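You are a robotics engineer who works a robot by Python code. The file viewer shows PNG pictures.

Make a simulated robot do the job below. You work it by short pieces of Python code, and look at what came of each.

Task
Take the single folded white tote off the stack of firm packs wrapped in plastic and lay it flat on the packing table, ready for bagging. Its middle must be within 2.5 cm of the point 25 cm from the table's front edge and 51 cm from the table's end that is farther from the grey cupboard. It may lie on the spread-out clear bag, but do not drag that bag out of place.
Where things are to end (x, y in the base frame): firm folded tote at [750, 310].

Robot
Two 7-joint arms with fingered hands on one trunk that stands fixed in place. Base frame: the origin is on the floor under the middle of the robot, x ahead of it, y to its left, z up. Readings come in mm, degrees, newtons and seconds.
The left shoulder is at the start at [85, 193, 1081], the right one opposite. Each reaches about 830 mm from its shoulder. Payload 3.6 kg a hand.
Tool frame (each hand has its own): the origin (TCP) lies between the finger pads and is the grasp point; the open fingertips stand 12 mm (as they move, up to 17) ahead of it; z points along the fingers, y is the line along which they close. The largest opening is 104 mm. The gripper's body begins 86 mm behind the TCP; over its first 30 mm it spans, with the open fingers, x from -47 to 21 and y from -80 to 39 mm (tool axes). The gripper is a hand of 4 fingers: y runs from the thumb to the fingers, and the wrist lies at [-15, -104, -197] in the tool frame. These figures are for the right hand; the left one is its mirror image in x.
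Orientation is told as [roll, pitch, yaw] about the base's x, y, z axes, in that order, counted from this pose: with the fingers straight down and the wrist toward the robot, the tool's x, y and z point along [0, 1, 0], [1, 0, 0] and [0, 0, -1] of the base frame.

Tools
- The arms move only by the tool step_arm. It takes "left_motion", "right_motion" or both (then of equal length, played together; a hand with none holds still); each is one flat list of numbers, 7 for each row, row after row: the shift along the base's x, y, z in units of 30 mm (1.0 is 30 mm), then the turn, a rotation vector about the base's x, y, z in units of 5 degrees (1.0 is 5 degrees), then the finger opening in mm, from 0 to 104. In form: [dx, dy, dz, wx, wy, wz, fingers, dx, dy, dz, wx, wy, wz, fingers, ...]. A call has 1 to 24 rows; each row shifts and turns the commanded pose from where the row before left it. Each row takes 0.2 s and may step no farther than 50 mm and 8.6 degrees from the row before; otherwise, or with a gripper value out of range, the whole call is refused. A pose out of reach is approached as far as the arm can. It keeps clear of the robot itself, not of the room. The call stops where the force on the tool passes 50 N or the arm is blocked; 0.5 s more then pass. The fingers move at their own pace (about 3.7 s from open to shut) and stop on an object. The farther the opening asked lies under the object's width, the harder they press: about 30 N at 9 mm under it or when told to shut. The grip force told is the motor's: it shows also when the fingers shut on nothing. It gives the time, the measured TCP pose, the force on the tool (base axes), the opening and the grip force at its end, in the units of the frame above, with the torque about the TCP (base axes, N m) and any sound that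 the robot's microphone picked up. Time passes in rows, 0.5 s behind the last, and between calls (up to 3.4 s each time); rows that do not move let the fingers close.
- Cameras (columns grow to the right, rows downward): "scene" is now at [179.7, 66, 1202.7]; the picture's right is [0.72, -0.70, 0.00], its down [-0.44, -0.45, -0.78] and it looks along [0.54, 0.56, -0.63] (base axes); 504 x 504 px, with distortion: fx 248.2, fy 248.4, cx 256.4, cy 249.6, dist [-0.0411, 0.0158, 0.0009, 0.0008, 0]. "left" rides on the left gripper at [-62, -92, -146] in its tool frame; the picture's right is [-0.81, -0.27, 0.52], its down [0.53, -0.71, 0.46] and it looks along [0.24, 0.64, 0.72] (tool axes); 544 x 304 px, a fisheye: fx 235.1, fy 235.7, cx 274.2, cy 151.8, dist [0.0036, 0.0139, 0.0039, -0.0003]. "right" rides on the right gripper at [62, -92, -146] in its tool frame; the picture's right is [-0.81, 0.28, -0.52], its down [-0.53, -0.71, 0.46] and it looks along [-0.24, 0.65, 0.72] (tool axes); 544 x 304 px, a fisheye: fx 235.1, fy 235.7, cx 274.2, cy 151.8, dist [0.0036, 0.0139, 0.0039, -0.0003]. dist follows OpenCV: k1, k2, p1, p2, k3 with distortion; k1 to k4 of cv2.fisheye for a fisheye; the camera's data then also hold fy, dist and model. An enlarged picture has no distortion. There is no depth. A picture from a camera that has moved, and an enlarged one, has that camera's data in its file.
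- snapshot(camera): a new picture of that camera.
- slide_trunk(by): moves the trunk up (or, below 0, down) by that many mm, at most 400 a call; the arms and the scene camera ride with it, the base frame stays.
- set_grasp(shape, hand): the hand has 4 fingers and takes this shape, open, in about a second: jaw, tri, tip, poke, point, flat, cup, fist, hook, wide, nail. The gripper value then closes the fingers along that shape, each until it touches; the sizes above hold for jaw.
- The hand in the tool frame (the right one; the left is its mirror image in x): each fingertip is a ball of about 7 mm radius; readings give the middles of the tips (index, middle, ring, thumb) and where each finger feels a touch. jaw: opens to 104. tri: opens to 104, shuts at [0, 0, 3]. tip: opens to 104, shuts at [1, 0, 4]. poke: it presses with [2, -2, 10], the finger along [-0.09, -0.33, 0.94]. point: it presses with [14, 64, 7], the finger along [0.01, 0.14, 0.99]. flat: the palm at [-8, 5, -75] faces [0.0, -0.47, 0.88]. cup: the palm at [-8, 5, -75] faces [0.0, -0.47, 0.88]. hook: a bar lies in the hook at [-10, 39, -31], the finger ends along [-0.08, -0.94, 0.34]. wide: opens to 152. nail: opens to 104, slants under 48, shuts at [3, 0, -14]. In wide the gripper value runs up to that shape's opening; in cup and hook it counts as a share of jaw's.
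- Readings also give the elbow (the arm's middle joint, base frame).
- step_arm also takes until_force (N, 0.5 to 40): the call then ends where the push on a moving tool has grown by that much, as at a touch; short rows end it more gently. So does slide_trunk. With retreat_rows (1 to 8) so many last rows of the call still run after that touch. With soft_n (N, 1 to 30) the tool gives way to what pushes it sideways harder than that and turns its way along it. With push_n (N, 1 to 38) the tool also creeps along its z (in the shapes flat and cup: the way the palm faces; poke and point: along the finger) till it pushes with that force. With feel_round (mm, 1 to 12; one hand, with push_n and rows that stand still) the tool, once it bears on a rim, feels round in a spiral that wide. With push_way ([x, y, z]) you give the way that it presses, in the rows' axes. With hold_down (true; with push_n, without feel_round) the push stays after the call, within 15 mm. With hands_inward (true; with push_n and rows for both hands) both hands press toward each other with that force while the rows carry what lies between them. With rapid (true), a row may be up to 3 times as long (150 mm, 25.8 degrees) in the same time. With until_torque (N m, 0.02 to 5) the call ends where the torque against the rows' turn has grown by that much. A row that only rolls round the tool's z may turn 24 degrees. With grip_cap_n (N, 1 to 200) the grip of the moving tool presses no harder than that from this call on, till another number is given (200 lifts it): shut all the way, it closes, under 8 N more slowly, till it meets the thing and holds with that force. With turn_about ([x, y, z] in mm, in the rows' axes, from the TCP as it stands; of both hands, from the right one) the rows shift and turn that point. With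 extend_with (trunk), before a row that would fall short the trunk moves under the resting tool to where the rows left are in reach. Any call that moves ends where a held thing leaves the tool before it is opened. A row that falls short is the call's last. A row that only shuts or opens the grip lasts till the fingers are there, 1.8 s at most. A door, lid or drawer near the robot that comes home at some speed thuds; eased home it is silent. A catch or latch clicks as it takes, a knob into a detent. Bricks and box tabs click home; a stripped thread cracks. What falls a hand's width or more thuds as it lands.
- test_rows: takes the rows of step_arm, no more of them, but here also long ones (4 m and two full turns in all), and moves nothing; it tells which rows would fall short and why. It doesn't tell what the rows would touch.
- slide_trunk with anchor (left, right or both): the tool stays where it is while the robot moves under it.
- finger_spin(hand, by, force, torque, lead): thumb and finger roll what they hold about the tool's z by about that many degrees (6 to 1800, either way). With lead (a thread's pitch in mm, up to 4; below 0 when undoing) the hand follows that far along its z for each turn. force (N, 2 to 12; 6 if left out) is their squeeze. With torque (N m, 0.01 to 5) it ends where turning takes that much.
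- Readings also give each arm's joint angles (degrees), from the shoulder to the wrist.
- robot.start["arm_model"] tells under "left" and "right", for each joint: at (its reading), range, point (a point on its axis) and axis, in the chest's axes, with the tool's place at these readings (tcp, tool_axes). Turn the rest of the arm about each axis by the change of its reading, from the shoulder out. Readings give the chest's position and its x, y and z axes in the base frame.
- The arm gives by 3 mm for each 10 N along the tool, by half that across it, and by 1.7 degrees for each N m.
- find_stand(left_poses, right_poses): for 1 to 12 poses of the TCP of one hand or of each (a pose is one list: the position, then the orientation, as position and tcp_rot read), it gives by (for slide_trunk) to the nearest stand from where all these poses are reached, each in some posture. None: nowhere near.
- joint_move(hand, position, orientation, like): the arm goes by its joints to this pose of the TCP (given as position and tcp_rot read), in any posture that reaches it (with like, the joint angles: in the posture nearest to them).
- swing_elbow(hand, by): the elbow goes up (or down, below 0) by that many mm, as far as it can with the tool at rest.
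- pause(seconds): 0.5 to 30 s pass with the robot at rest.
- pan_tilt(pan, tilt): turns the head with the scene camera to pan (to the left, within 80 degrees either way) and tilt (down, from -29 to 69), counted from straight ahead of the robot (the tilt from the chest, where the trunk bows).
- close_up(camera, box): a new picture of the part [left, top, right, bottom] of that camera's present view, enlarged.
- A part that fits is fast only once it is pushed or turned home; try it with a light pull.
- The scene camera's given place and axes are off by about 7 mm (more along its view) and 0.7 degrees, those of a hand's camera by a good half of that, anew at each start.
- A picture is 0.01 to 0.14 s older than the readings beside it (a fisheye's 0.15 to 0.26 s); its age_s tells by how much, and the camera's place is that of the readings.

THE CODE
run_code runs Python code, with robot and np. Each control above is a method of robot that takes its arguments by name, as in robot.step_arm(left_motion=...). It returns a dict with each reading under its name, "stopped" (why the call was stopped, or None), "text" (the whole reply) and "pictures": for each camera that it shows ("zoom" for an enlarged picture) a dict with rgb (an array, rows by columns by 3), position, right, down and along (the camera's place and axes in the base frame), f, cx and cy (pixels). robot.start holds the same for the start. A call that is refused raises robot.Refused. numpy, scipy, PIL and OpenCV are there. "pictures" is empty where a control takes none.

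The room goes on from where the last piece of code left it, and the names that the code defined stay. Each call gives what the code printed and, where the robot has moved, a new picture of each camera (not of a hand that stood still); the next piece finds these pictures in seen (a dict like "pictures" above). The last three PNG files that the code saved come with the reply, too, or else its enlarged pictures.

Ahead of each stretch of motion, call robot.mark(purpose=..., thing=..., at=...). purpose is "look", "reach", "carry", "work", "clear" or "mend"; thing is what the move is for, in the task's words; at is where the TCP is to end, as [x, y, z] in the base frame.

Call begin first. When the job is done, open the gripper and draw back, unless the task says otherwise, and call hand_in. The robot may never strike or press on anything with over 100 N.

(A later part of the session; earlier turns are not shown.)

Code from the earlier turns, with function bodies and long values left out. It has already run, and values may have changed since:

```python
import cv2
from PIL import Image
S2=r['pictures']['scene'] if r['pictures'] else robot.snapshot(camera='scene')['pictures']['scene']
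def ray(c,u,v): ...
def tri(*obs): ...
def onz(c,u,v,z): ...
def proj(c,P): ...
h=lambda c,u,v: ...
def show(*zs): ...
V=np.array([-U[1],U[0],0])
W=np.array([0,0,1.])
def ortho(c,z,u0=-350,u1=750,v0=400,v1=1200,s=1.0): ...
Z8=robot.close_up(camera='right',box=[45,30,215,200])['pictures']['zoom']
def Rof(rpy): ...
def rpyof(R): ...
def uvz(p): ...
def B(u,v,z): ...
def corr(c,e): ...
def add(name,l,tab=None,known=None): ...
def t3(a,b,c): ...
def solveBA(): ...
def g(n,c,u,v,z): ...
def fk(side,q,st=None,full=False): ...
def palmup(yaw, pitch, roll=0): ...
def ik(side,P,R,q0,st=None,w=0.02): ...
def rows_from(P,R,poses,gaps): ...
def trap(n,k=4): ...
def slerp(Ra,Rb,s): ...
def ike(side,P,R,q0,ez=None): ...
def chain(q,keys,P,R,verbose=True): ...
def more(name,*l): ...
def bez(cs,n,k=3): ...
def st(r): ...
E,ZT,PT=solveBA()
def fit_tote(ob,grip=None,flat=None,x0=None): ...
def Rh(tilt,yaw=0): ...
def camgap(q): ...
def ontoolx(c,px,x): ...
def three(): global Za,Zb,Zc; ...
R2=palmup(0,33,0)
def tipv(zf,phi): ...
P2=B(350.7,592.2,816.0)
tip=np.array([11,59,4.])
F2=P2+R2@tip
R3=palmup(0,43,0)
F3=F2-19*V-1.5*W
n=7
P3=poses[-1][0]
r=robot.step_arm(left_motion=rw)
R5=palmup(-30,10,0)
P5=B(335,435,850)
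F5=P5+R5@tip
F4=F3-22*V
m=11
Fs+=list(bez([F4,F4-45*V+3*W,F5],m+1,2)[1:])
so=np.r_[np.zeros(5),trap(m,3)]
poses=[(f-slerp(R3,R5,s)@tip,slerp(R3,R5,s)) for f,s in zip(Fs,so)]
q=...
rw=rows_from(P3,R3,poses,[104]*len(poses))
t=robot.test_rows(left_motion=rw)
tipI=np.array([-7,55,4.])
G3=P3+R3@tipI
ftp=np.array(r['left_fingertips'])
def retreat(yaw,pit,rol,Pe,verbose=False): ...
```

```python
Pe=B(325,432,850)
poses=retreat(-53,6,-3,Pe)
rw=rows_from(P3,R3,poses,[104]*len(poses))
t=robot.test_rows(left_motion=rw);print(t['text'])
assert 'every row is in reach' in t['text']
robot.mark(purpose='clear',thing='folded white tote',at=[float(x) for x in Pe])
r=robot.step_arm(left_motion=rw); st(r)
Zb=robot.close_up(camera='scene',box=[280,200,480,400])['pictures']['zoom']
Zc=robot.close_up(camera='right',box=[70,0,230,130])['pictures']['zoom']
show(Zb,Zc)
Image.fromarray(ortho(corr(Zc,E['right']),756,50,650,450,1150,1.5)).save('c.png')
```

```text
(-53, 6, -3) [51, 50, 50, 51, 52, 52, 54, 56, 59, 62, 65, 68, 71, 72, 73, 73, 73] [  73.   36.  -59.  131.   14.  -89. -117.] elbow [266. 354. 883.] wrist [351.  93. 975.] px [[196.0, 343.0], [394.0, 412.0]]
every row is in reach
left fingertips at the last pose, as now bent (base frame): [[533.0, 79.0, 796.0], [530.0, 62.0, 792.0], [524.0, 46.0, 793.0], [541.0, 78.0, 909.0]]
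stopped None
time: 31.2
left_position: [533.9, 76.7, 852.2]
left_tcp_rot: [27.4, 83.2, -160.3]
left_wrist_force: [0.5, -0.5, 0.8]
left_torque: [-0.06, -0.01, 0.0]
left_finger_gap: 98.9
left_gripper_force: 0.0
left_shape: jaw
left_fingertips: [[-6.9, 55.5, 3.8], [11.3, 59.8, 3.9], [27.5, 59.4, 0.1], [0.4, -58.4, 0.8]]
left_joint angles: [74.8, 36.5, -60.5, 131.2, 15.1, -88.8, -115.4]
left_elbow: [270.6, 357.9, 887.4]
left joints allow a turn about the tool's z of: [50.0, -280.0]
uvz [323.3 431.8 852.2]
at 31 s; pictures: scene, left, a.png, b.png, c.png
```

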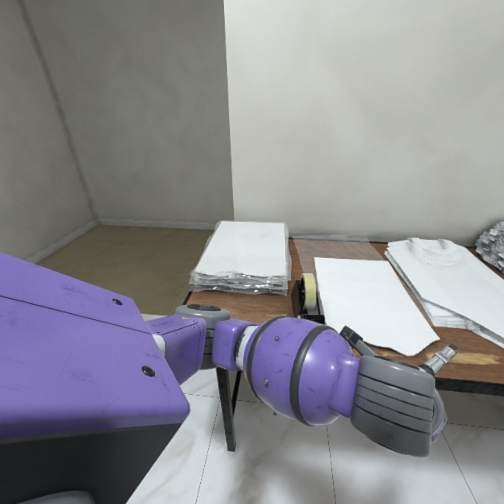

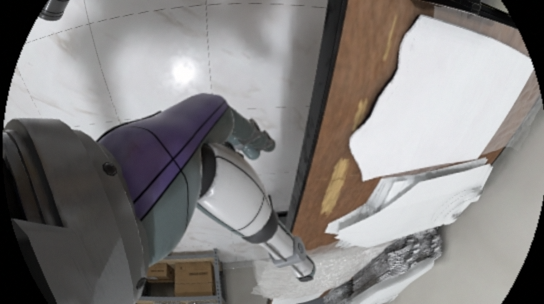

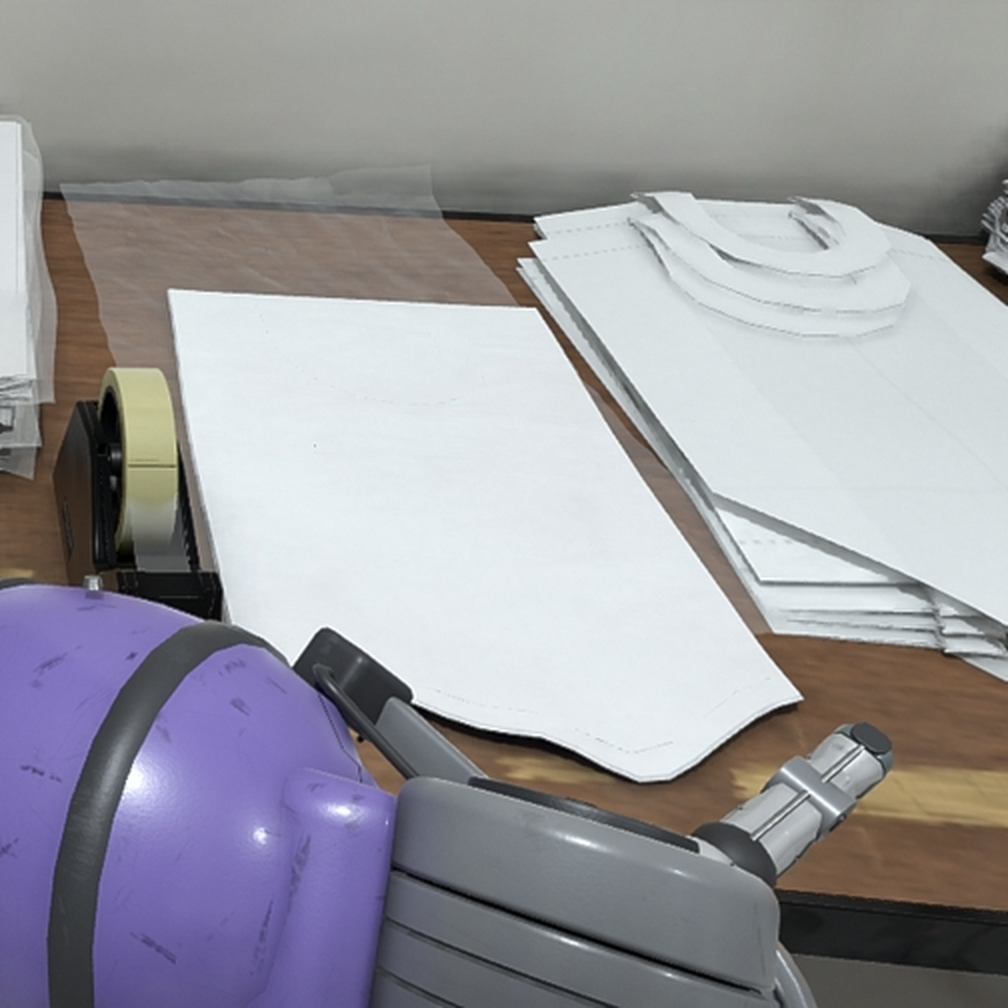

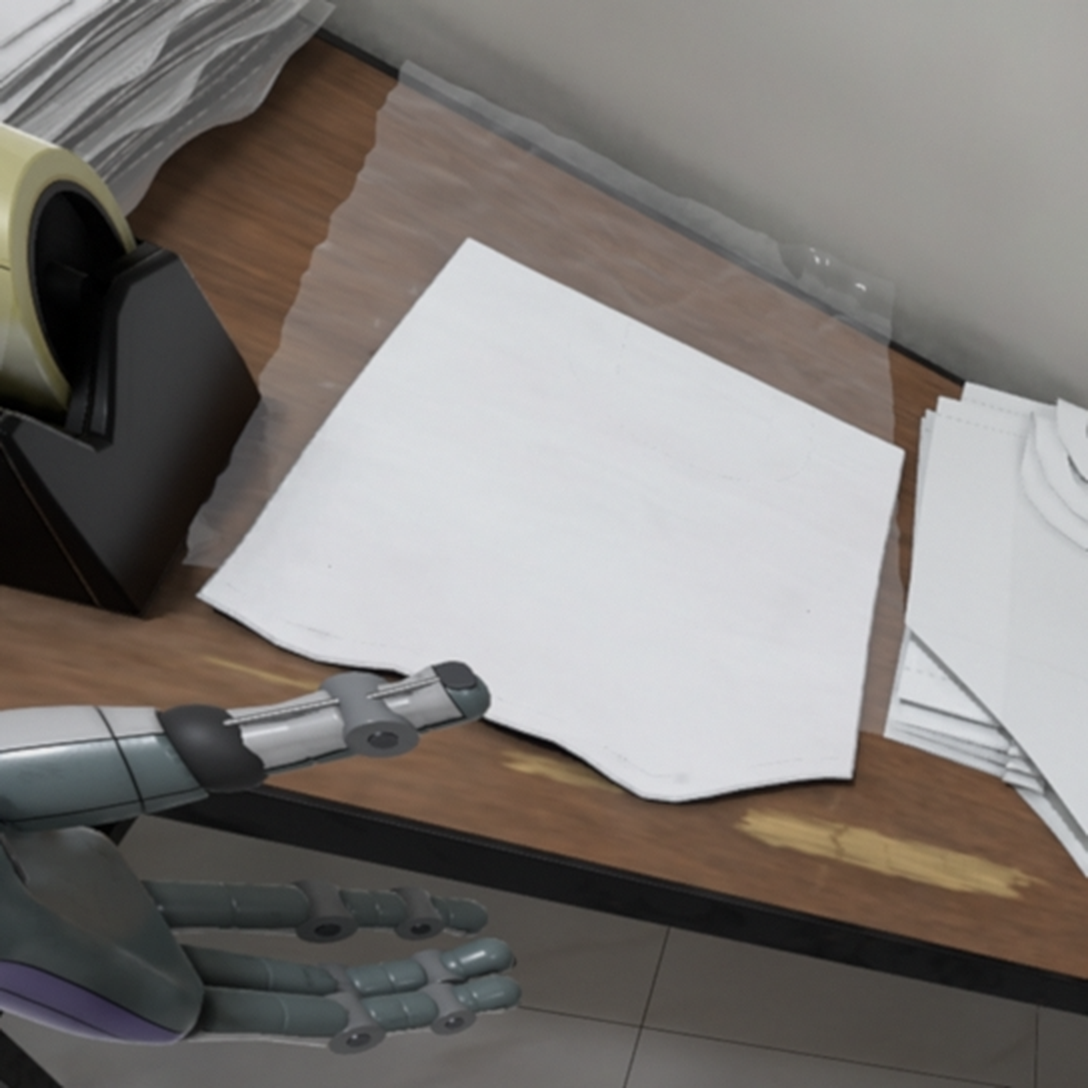

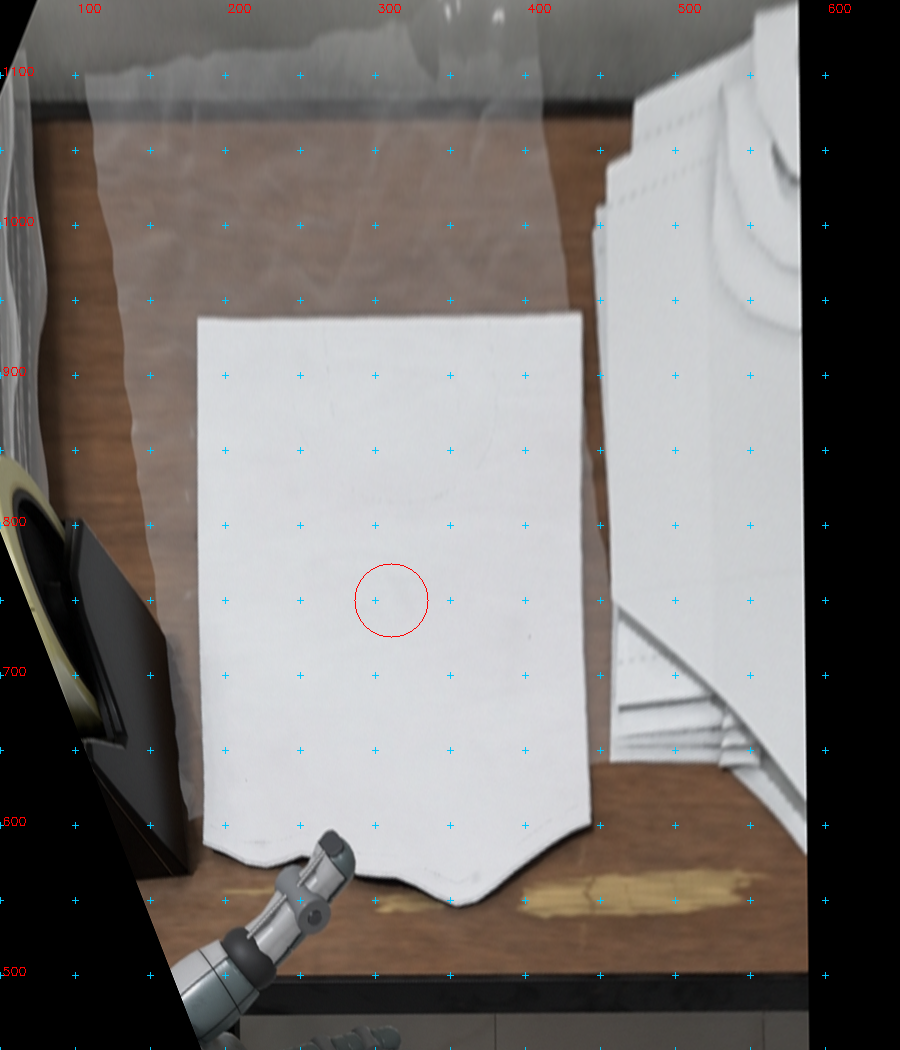

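```python
ob=[('BL','scene',Zb,(168,289)),('BR','scene',Zb,(537,308)),('FR','scene',Zb,(803,699)),('b1','scene',Zb,(640,780)),('b2','scene',Zb,(673,778)),
    ('BL','right',Zc,(468,237)),('BR','right',Zc,(904,451)),('FR','right',Zc,(853,778)),('FL','right',Zc,(197,596)),('b1','right',Zc,(642,797)),('b2','right',Zc,(676,801))]
TW=fit_tote(ob,None,x0=B(350,580,756))
C={k:uvz(v) for k,v in TW.items()}
poly=np.array([C['FL'][:2],(222,573),(255,579),(315,564),C['b1'][:2],C['b2'][:2],C['FR'][:2],C['BR'][:2],C['BL'][:2]],np.float32)
m=cv2.moments(poly);cen=np.array([m['m10'],m['m01']])/m['m00'];bb=(poly.min(0)+poly.max(0))/2
for nm,c in (('centroid',cen),('box middle',bb)):
    p=B(c[0],c[1],0);print(nm,c.round(1),p[:2].round(1),'off',np.linalg.norm(p[:2]-[750,310]).round(1))
print('bag corner before',g('right',Z8,534,654,751),'after',g('right',Zc,183,564,751))
print('dispenser before',uvz(PT['dFR']),'after',g('right',Zc,141,614,750))
```

```text
res [ 2.1  1.5 -0.3 -0.2  0.3 -0.1  0.3  1.2 -0.7  1.  -1.2  0.3 -0.1 -0.9
 -1.1 -0.8  1.  -1.8  0.5 -0.4  0.2 -0. ]
rot about U,V,W [0.1 0.4 0.9]
{'FL': (186.0, 588.8, 757.3), 'FR': (443.1, 599.1, 759.5), 'BR': (437.1, 938.9, 758.2), 'BL': (183.9, 926.7, 761.5), 'b1': (353.9, 549.0, 753.4), 'b2': (367.6, 551.5, 753.8), 'grip': (350.4, 579.8, 755.3)}
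centroid [313.7 751.3] [753.1 309.4] off 3.2
box middle [313.5 744. ] [747.7 304.4] off 6.1
bag corner before [174.3 609.7 751. ] after [173.  607.8 751. ]
dispenser before [175.3 573.8 750.5] after [172.2 574.2 750. ]
at 31 s; pictures: none, as the robot has not moved
```

Request:
hand_in()

```text
Handed in.
```

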